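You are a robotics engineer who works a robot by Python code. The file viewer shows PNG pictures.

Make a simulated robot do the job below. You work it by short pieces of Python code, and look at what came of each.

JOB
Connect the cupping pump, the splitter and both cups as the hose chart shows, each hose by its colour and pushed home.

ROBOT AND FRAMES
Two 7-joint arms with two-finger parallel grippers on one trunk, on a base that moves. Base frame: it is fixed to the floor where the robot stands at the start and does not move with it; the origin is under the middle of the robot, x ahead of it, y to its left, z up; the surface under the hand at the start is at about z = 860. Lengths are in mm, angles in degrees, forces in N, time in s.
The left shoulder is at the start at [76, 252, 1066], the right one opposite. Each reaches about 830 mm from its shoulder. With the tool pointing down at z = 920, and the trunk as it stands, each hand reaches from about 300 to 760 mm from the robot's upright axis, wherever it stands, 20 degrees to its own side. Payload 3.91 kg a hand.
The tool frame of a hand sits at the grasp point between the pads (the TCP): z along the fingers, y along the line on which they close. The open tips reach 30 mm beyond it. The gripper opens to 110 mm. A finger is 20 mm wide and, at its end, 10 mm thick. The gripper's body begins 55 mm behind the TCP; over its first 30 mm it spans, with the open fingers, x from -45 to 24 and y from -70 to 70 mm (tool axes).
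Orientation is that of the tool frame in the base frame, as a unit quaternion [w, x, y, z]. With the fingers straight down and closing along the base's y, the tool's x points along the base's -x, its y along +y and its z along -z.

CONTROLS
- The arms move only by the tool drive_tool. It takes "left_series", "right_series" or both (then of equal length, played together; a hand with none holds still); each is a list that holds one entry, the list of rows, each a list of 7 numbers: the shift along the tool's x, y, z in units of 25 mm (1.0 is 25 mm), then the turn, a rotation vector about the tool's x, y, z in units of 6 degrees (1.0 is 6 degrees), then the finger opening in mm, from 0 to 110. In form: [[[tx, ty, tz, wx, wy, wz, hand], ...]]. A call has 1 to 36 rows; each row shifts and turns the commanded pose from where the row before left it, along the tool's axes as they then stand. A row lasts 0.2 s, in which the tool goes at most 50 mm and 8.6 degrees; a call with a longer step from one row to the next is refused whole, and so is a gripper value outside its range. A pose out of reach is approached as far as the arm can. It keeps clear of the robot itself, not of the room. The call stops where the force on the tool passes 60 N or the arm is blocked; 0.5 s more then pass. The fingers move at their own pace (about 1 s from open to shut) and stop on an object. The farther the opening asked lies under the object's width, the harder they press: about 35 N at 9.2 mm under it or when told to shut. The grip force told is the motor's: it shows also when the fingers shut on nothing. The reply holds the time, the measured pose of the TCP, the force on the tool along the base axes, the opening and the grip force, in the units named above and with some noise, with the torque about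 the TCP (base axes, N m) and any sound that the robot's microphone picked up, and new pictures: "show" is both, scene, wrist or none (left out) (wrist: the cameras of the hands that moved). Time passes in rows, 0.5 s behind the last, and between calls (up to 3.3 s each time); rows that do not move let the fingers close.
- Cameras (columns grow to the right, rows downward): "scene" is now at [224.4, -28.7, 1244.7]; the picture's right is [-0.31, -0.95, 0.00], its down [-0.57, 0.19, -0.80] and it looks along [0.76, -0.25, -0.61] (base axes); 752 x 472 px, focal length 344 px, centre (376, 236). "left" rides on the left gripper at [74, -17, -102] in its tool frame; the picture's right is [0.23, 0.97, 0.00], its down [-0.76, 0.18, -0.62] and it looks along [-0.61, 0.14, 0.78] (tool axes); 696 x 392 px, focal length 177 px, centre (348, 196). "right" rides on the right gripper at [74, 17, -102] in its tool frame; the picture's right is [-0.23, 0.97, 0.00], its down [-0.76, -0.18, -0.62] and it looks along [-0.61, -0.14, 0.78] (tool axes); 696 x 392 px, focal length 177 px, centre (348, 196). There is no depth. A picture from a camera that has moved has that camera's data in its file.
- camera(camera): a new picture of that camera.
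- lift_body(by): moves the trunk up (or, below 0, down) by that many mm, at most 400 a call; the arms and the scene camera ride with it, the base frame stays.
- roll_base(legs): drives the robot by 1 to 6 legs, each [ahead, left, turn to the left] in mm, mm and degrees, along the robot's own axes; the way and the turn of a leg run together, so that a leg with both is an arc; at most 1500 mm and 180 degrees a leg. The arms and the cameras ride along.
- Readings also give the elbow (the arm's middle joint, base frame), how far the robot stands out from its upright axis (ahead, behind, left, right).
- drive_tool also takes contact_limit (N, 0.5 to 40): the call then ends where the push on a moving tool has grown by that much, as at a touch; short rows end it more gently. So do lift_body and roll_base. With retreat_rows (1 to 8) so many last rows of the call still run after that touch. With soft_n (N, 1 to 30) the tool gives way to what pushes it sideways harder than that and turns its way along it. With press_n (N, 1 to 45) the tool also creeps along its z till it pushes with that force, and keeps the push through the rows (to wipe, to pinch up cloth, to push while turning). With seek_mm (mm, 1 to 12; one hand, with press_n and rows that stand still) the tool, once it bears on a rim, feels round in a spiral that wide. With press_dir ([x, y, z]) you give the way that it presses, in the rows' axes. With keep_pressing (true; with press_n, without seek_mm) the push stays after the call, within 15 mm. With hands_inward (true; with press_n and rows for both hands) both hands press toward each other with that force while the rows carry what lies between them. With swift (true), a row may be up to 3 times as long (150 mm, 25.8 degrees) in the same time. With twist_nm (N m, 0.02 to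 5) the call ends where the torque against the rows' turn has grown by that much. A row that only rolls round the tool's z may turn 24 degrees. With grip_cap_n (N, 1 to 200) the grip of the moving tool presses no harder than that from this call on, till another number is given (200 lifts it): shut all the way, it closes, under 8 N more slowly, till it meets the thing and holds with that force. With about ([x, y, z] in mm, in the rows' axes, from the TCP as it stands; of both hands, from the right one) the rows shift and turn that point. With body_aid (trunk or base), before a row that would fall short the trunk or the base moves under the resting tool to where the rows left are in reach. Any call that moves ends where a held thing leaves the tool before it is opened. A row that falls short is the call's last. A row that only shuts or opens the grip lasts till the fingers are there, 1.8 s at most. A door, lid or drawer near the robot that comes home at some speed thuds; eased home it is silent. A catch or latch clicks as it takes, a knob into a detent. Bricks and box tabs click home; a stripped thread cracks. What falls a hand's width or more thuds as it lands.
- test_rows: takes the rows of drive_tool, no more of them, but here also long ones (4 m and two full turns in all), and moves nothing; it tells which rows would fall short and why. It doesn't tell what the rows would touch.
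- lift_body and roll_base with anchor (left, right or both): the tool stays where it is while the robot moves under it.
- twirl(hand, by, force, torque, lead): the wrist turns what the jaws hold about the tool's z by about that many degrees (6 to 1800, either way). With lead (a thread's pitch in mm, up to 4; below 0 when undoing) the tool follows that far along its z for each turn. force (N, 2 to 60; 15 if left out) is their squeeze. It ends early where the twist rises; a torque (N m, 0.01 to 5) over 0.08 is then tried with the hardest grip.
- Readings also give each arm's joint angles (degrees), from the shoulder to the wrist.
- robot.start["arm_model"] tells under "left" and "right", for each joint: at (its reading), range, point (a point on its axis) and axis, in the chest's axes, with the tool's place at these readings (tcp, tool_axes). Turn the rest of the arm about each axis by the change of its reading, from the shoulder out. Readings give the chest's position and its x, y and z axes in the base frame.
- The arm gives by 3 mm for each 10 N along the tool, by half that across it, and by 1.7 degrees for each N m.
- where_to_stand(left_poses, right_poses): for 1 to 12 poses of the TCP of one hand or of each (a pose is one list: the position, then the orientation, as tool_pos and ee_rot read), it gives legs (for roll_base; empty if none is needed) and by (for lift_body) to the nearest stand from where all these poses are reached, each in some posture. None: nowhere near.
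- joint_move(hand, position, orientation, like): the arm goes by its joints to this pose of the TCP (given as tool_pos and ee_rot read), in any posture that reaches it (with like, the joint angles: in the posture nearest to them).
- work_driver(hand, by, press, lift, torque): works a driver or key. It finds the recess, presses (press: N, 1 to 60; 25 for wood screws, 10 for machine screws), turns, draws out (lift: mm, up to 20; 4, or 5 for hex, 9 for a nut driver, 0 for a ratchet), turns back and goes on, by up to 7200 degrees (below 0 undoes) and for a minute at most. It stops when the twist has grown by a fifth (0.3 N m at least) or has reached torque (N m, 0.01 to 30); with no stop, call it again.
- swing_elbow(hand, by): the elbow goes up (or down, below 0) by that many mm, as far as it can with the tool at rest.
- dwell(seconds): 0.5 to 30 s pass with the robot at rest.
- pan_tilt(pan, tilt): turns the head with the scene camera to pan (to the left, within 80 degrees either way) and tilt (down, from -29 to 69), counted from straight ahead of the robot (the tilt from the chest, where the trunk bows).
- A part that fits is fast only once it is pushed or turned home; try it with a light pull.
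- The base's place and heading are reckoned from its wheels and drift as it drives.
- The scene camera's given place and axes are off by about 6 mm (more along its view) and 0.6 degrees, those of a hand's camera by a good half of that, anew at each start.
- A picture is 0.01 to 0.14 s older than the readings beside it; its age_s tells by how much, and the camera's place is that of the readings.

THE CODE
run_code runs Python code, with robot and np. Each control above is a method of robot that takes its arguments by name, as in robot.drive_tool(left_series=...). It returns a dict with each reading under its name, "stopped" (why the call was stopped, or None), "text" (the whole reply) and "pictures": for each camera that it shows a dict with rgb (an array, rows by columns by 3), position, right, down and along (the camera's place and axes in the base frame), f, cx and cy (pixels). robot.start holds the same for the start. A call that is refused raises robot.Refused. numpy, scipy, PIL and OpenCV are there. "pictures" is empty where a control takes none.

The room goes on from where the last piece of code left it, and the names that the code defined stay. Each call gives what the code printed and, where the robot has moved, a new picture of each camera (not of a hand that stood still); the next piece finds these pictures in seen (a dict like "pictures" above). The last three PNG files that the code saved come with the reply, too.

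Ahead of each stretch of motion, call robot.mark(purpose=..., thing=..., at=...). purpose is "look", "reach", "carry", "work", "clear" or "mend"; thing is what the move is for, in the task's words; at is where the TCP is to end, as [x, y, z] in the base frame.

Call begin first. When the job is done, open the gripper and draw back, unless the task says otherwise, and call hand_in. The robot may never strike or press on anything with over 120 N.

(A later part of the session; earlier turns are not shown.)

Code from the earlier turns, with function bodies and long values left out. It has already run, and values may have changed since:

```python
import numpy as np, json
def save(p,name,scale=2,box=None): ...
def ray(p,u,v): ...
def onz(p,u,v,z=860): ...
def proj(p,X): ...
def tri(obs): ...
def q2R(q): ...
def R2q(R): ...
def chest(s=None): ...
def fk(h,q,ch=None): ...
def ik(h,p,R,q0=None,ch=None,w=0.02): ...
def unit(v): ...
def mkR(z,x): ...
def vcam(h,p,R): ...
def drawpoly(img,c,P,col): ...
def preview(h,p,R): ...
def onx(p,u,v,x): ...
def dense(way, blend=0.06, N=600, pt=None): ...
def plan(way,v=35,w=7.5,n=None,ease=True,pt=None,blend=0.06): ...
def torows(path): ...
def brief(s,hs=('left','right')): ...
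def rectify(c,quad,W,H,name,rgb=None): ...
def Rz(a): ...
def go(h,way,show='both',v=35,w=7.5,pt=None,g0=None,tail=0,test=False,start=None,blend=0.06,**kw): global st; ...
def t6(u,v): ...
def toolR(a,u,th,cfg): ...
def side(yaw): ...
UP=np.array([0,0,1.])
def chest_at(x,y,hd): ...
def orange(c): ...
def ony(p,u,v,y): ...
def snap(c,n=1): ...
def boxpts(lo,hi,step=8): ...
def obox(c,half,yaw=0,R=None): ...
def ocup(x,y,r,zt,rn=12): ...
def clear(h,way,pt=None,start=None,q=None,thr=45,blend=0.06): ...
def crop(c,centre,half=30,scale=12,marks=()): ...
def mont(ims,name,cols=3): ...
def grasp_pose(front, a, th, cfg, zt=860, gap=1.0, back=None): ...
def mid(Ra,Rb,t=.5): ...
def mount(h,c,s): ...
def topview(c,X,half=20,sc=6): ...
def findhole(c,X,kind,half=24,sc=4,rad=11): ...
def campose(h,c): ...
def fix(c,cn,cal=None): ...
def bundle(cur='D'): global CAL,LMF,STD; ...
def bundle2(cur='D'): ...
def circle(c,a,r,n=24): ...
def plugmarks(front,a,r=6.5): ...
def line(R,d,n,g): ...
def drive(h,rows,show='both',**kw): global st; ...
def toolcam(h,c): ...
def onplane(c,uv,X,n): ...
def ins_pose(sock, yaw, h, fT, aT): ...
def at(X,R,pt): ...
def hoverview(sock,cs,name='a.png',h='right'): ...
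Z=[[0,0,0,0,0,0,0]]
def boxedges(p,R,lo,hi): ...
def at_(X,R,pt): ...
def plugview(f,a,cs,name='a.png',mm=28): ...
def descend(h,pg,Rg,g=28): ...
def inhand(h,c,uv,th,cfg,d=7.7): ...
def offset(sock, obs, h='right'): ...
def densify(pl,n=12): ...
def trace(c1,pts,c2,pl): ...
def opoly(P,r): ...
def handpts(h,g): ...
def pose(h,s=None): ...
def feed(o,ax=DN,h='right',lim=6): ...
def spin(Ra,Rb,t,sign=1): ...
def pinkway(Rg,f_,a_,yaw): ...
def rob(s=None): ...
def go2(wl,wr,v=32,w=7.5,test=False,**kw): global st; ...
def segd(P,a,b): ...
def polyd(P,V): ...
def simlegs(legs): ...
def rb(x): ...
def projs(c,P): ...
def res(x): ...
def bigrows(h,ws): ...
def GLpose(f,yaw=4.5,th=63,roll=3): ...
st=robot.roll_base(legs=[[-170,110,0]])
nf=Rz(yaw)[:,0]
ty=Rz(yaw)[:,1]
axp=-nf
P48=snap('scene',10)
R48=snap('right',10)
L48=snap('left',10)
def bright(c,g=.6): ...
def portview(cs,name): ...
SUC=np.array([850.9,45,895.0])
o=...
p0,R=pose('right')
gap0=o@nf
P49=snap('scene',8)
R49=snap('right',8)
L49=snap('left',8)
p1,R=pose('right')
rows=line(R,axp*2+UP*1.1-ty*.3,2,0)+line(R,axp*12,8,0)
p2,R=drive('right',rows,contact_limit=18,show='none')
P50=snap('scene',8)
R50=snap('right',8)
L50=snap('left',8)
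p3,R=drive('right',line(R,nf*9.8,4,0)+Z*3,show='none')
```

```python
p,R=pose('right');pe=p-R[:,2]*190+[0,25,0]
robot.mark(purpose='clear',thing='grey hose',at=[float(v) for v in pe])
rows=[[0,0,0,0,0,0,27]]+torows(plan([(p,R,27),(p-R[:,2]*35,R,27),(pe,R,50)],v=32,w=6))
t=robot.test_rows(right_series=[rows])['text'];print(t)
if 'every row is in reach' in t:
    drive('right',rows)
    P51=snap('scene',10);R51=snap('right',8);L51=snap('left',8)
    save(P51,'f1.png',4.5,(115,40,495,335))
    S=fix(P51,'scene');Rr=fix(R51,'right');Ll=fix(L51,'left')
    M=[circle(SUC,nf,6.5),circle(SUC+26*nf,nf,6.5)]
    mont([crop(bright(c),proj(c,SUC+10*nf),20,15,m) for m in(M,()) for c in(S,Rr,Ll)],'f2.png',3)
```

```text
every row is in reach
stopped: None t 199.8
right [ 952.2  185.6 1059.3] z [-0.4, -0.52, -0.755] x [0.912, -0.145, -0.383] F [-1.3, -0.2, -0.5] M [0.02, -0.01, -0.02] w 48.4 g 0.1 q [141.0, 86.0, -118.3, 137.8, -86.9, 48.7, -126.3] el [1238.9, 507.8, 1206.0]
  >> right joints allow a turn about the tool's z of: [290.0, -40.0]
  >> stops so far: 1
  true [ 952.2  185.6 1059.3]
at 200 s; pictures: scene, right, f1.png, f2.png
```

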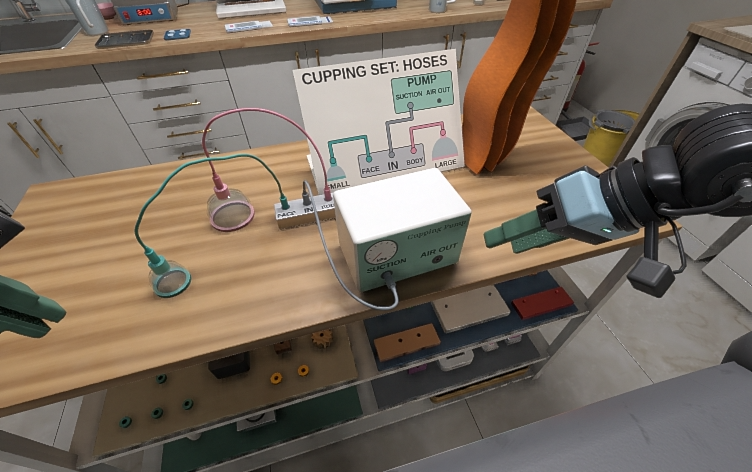

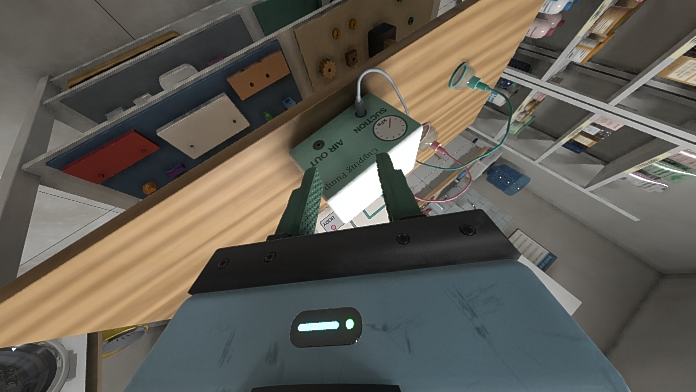

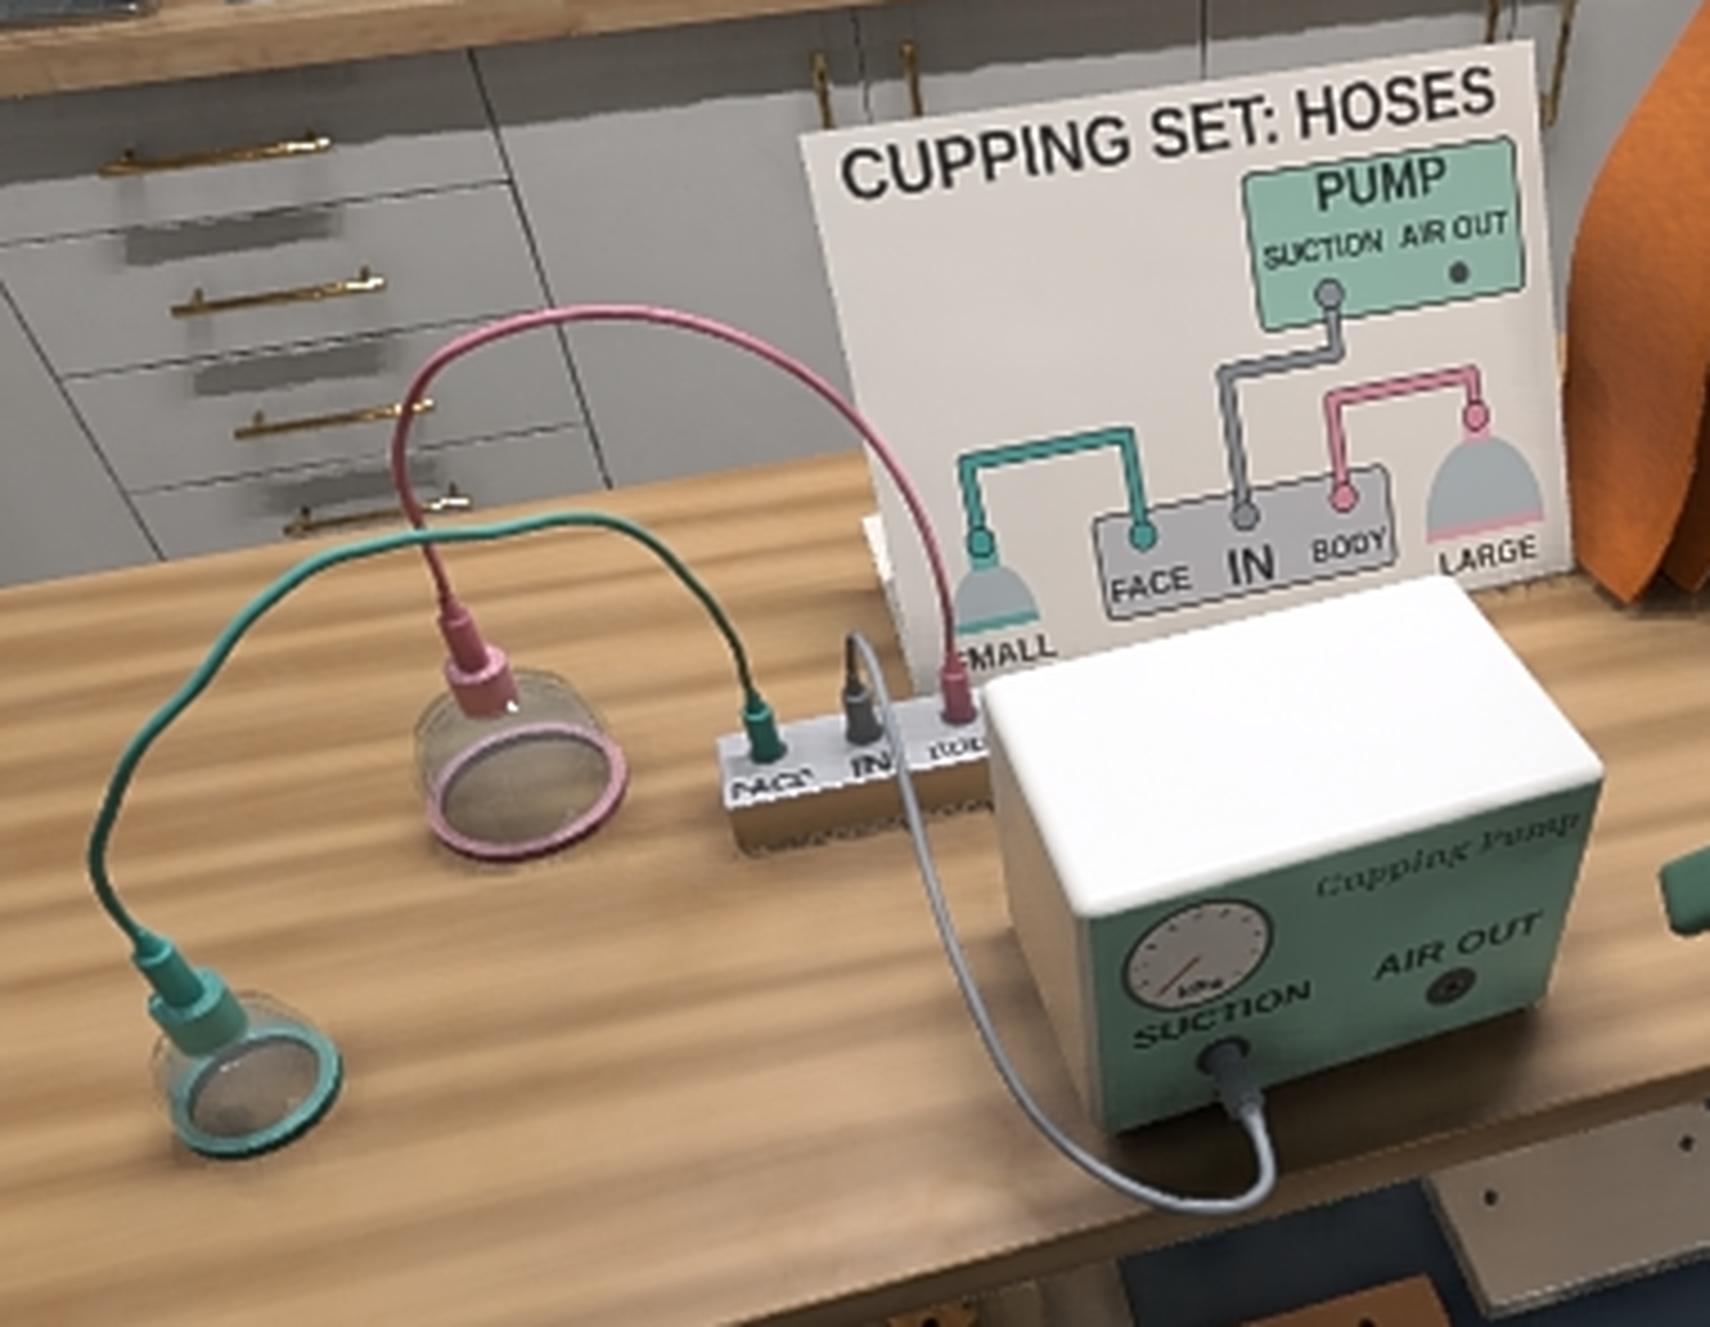

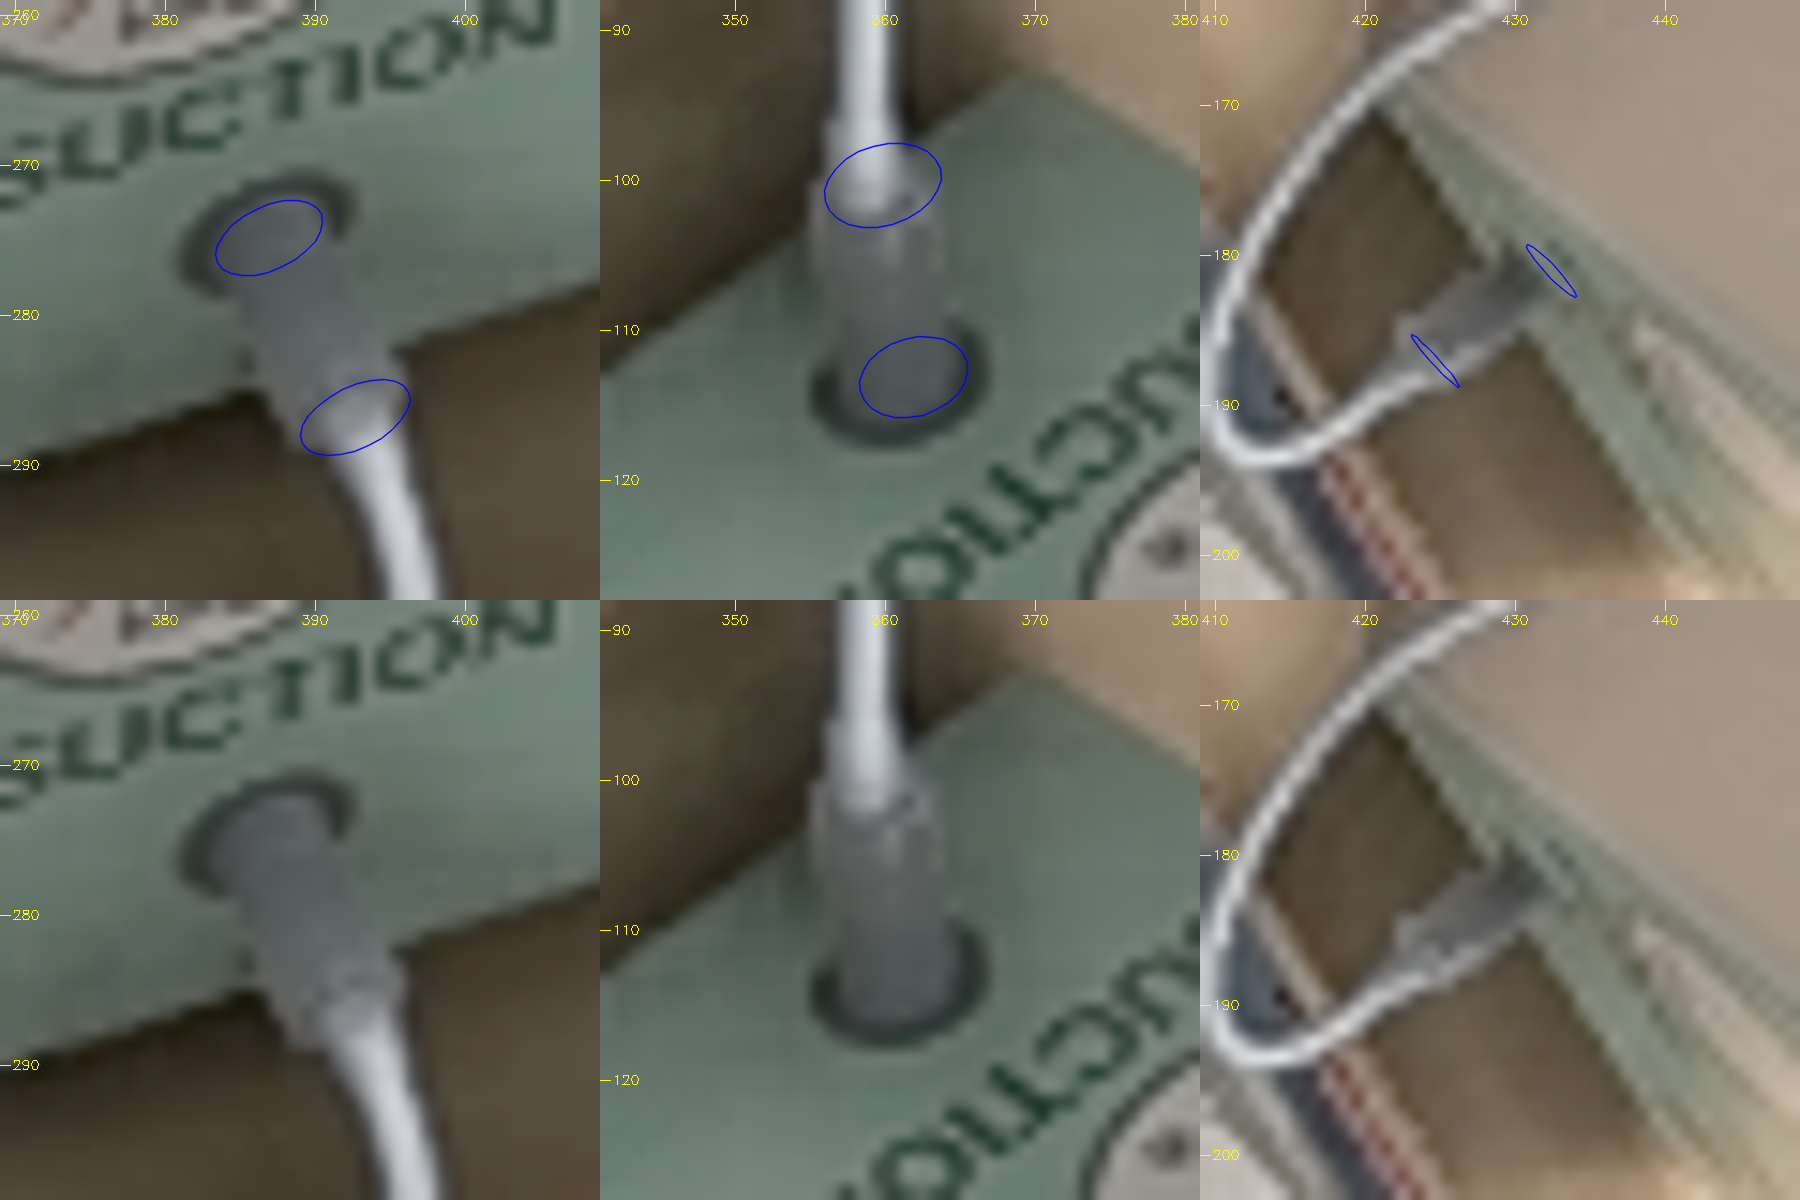

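```python
robot.mark(purpose='clear',thing='hoses',at=[float(v) for v in st['left_tool_pos']])
drive('left',[[0,0,0,0,0,0,50]],show='none')
P52=snap('scene',10);L52=snap('left',10)
mont([crop(P52,(306,200),30,10),crop(P52,(222,190),25,12),crop(P52,(157,260),25,12),crop(L52,(508,88),30,10),crop(P52,(390,280),25,12),crop(R51,(478,84),25,12)],'f3.png',3)
```

```text
stopped: None t 200.6
left [ 991.  -283.  1149.7] z [-0.211, 0.113, -0.971] x [-0.73, -0.679, 0.08] F [-1.2, 0.6, 0.0] M [0.01, -0.02, 0.0] w 49.6 g 0.1 q [123.6, 56.9, -72.8, 133.8, 104.0, -96.0, -59.0] el [1107.8, -590.9, 1245.3]
  >> left joints allow a turn about the tool's z of: [110.0, -230.0]
  >> stops so far: 1
  true [ 991.  -283.  1149.7]
at 201 s; pictures: scene, left, f3.png
```

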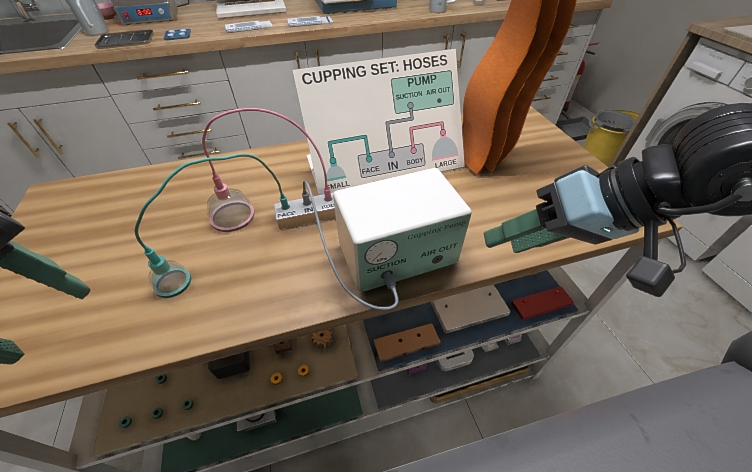

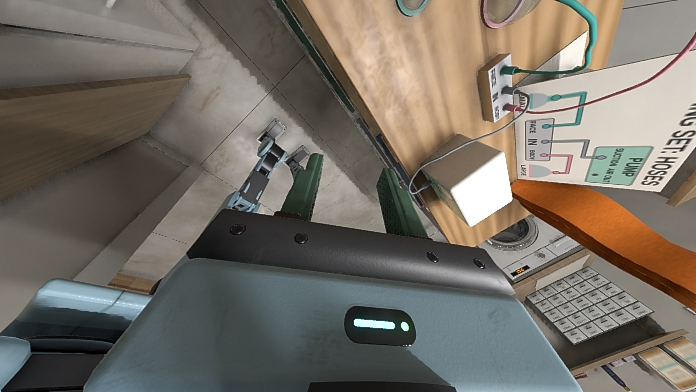

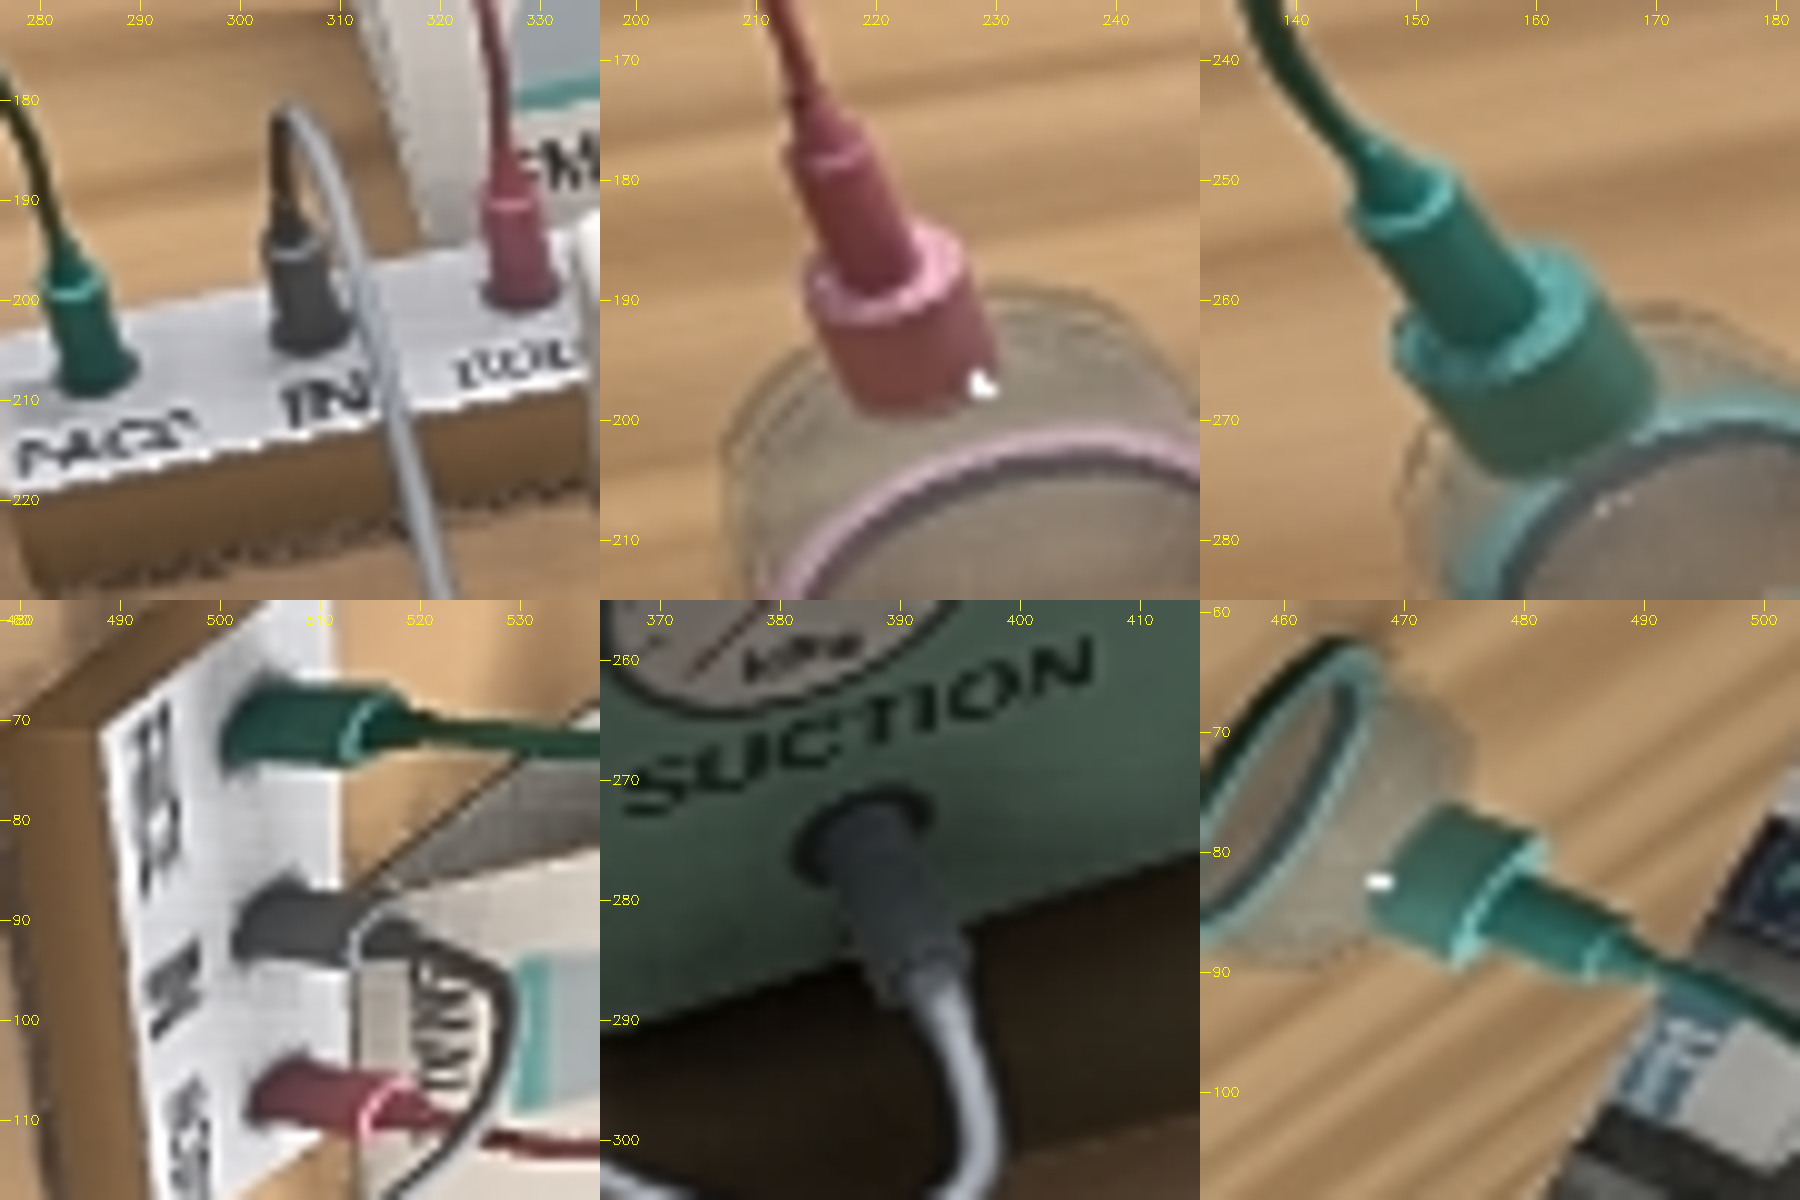

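Request:
hand_in()

```text
Handed in.
```

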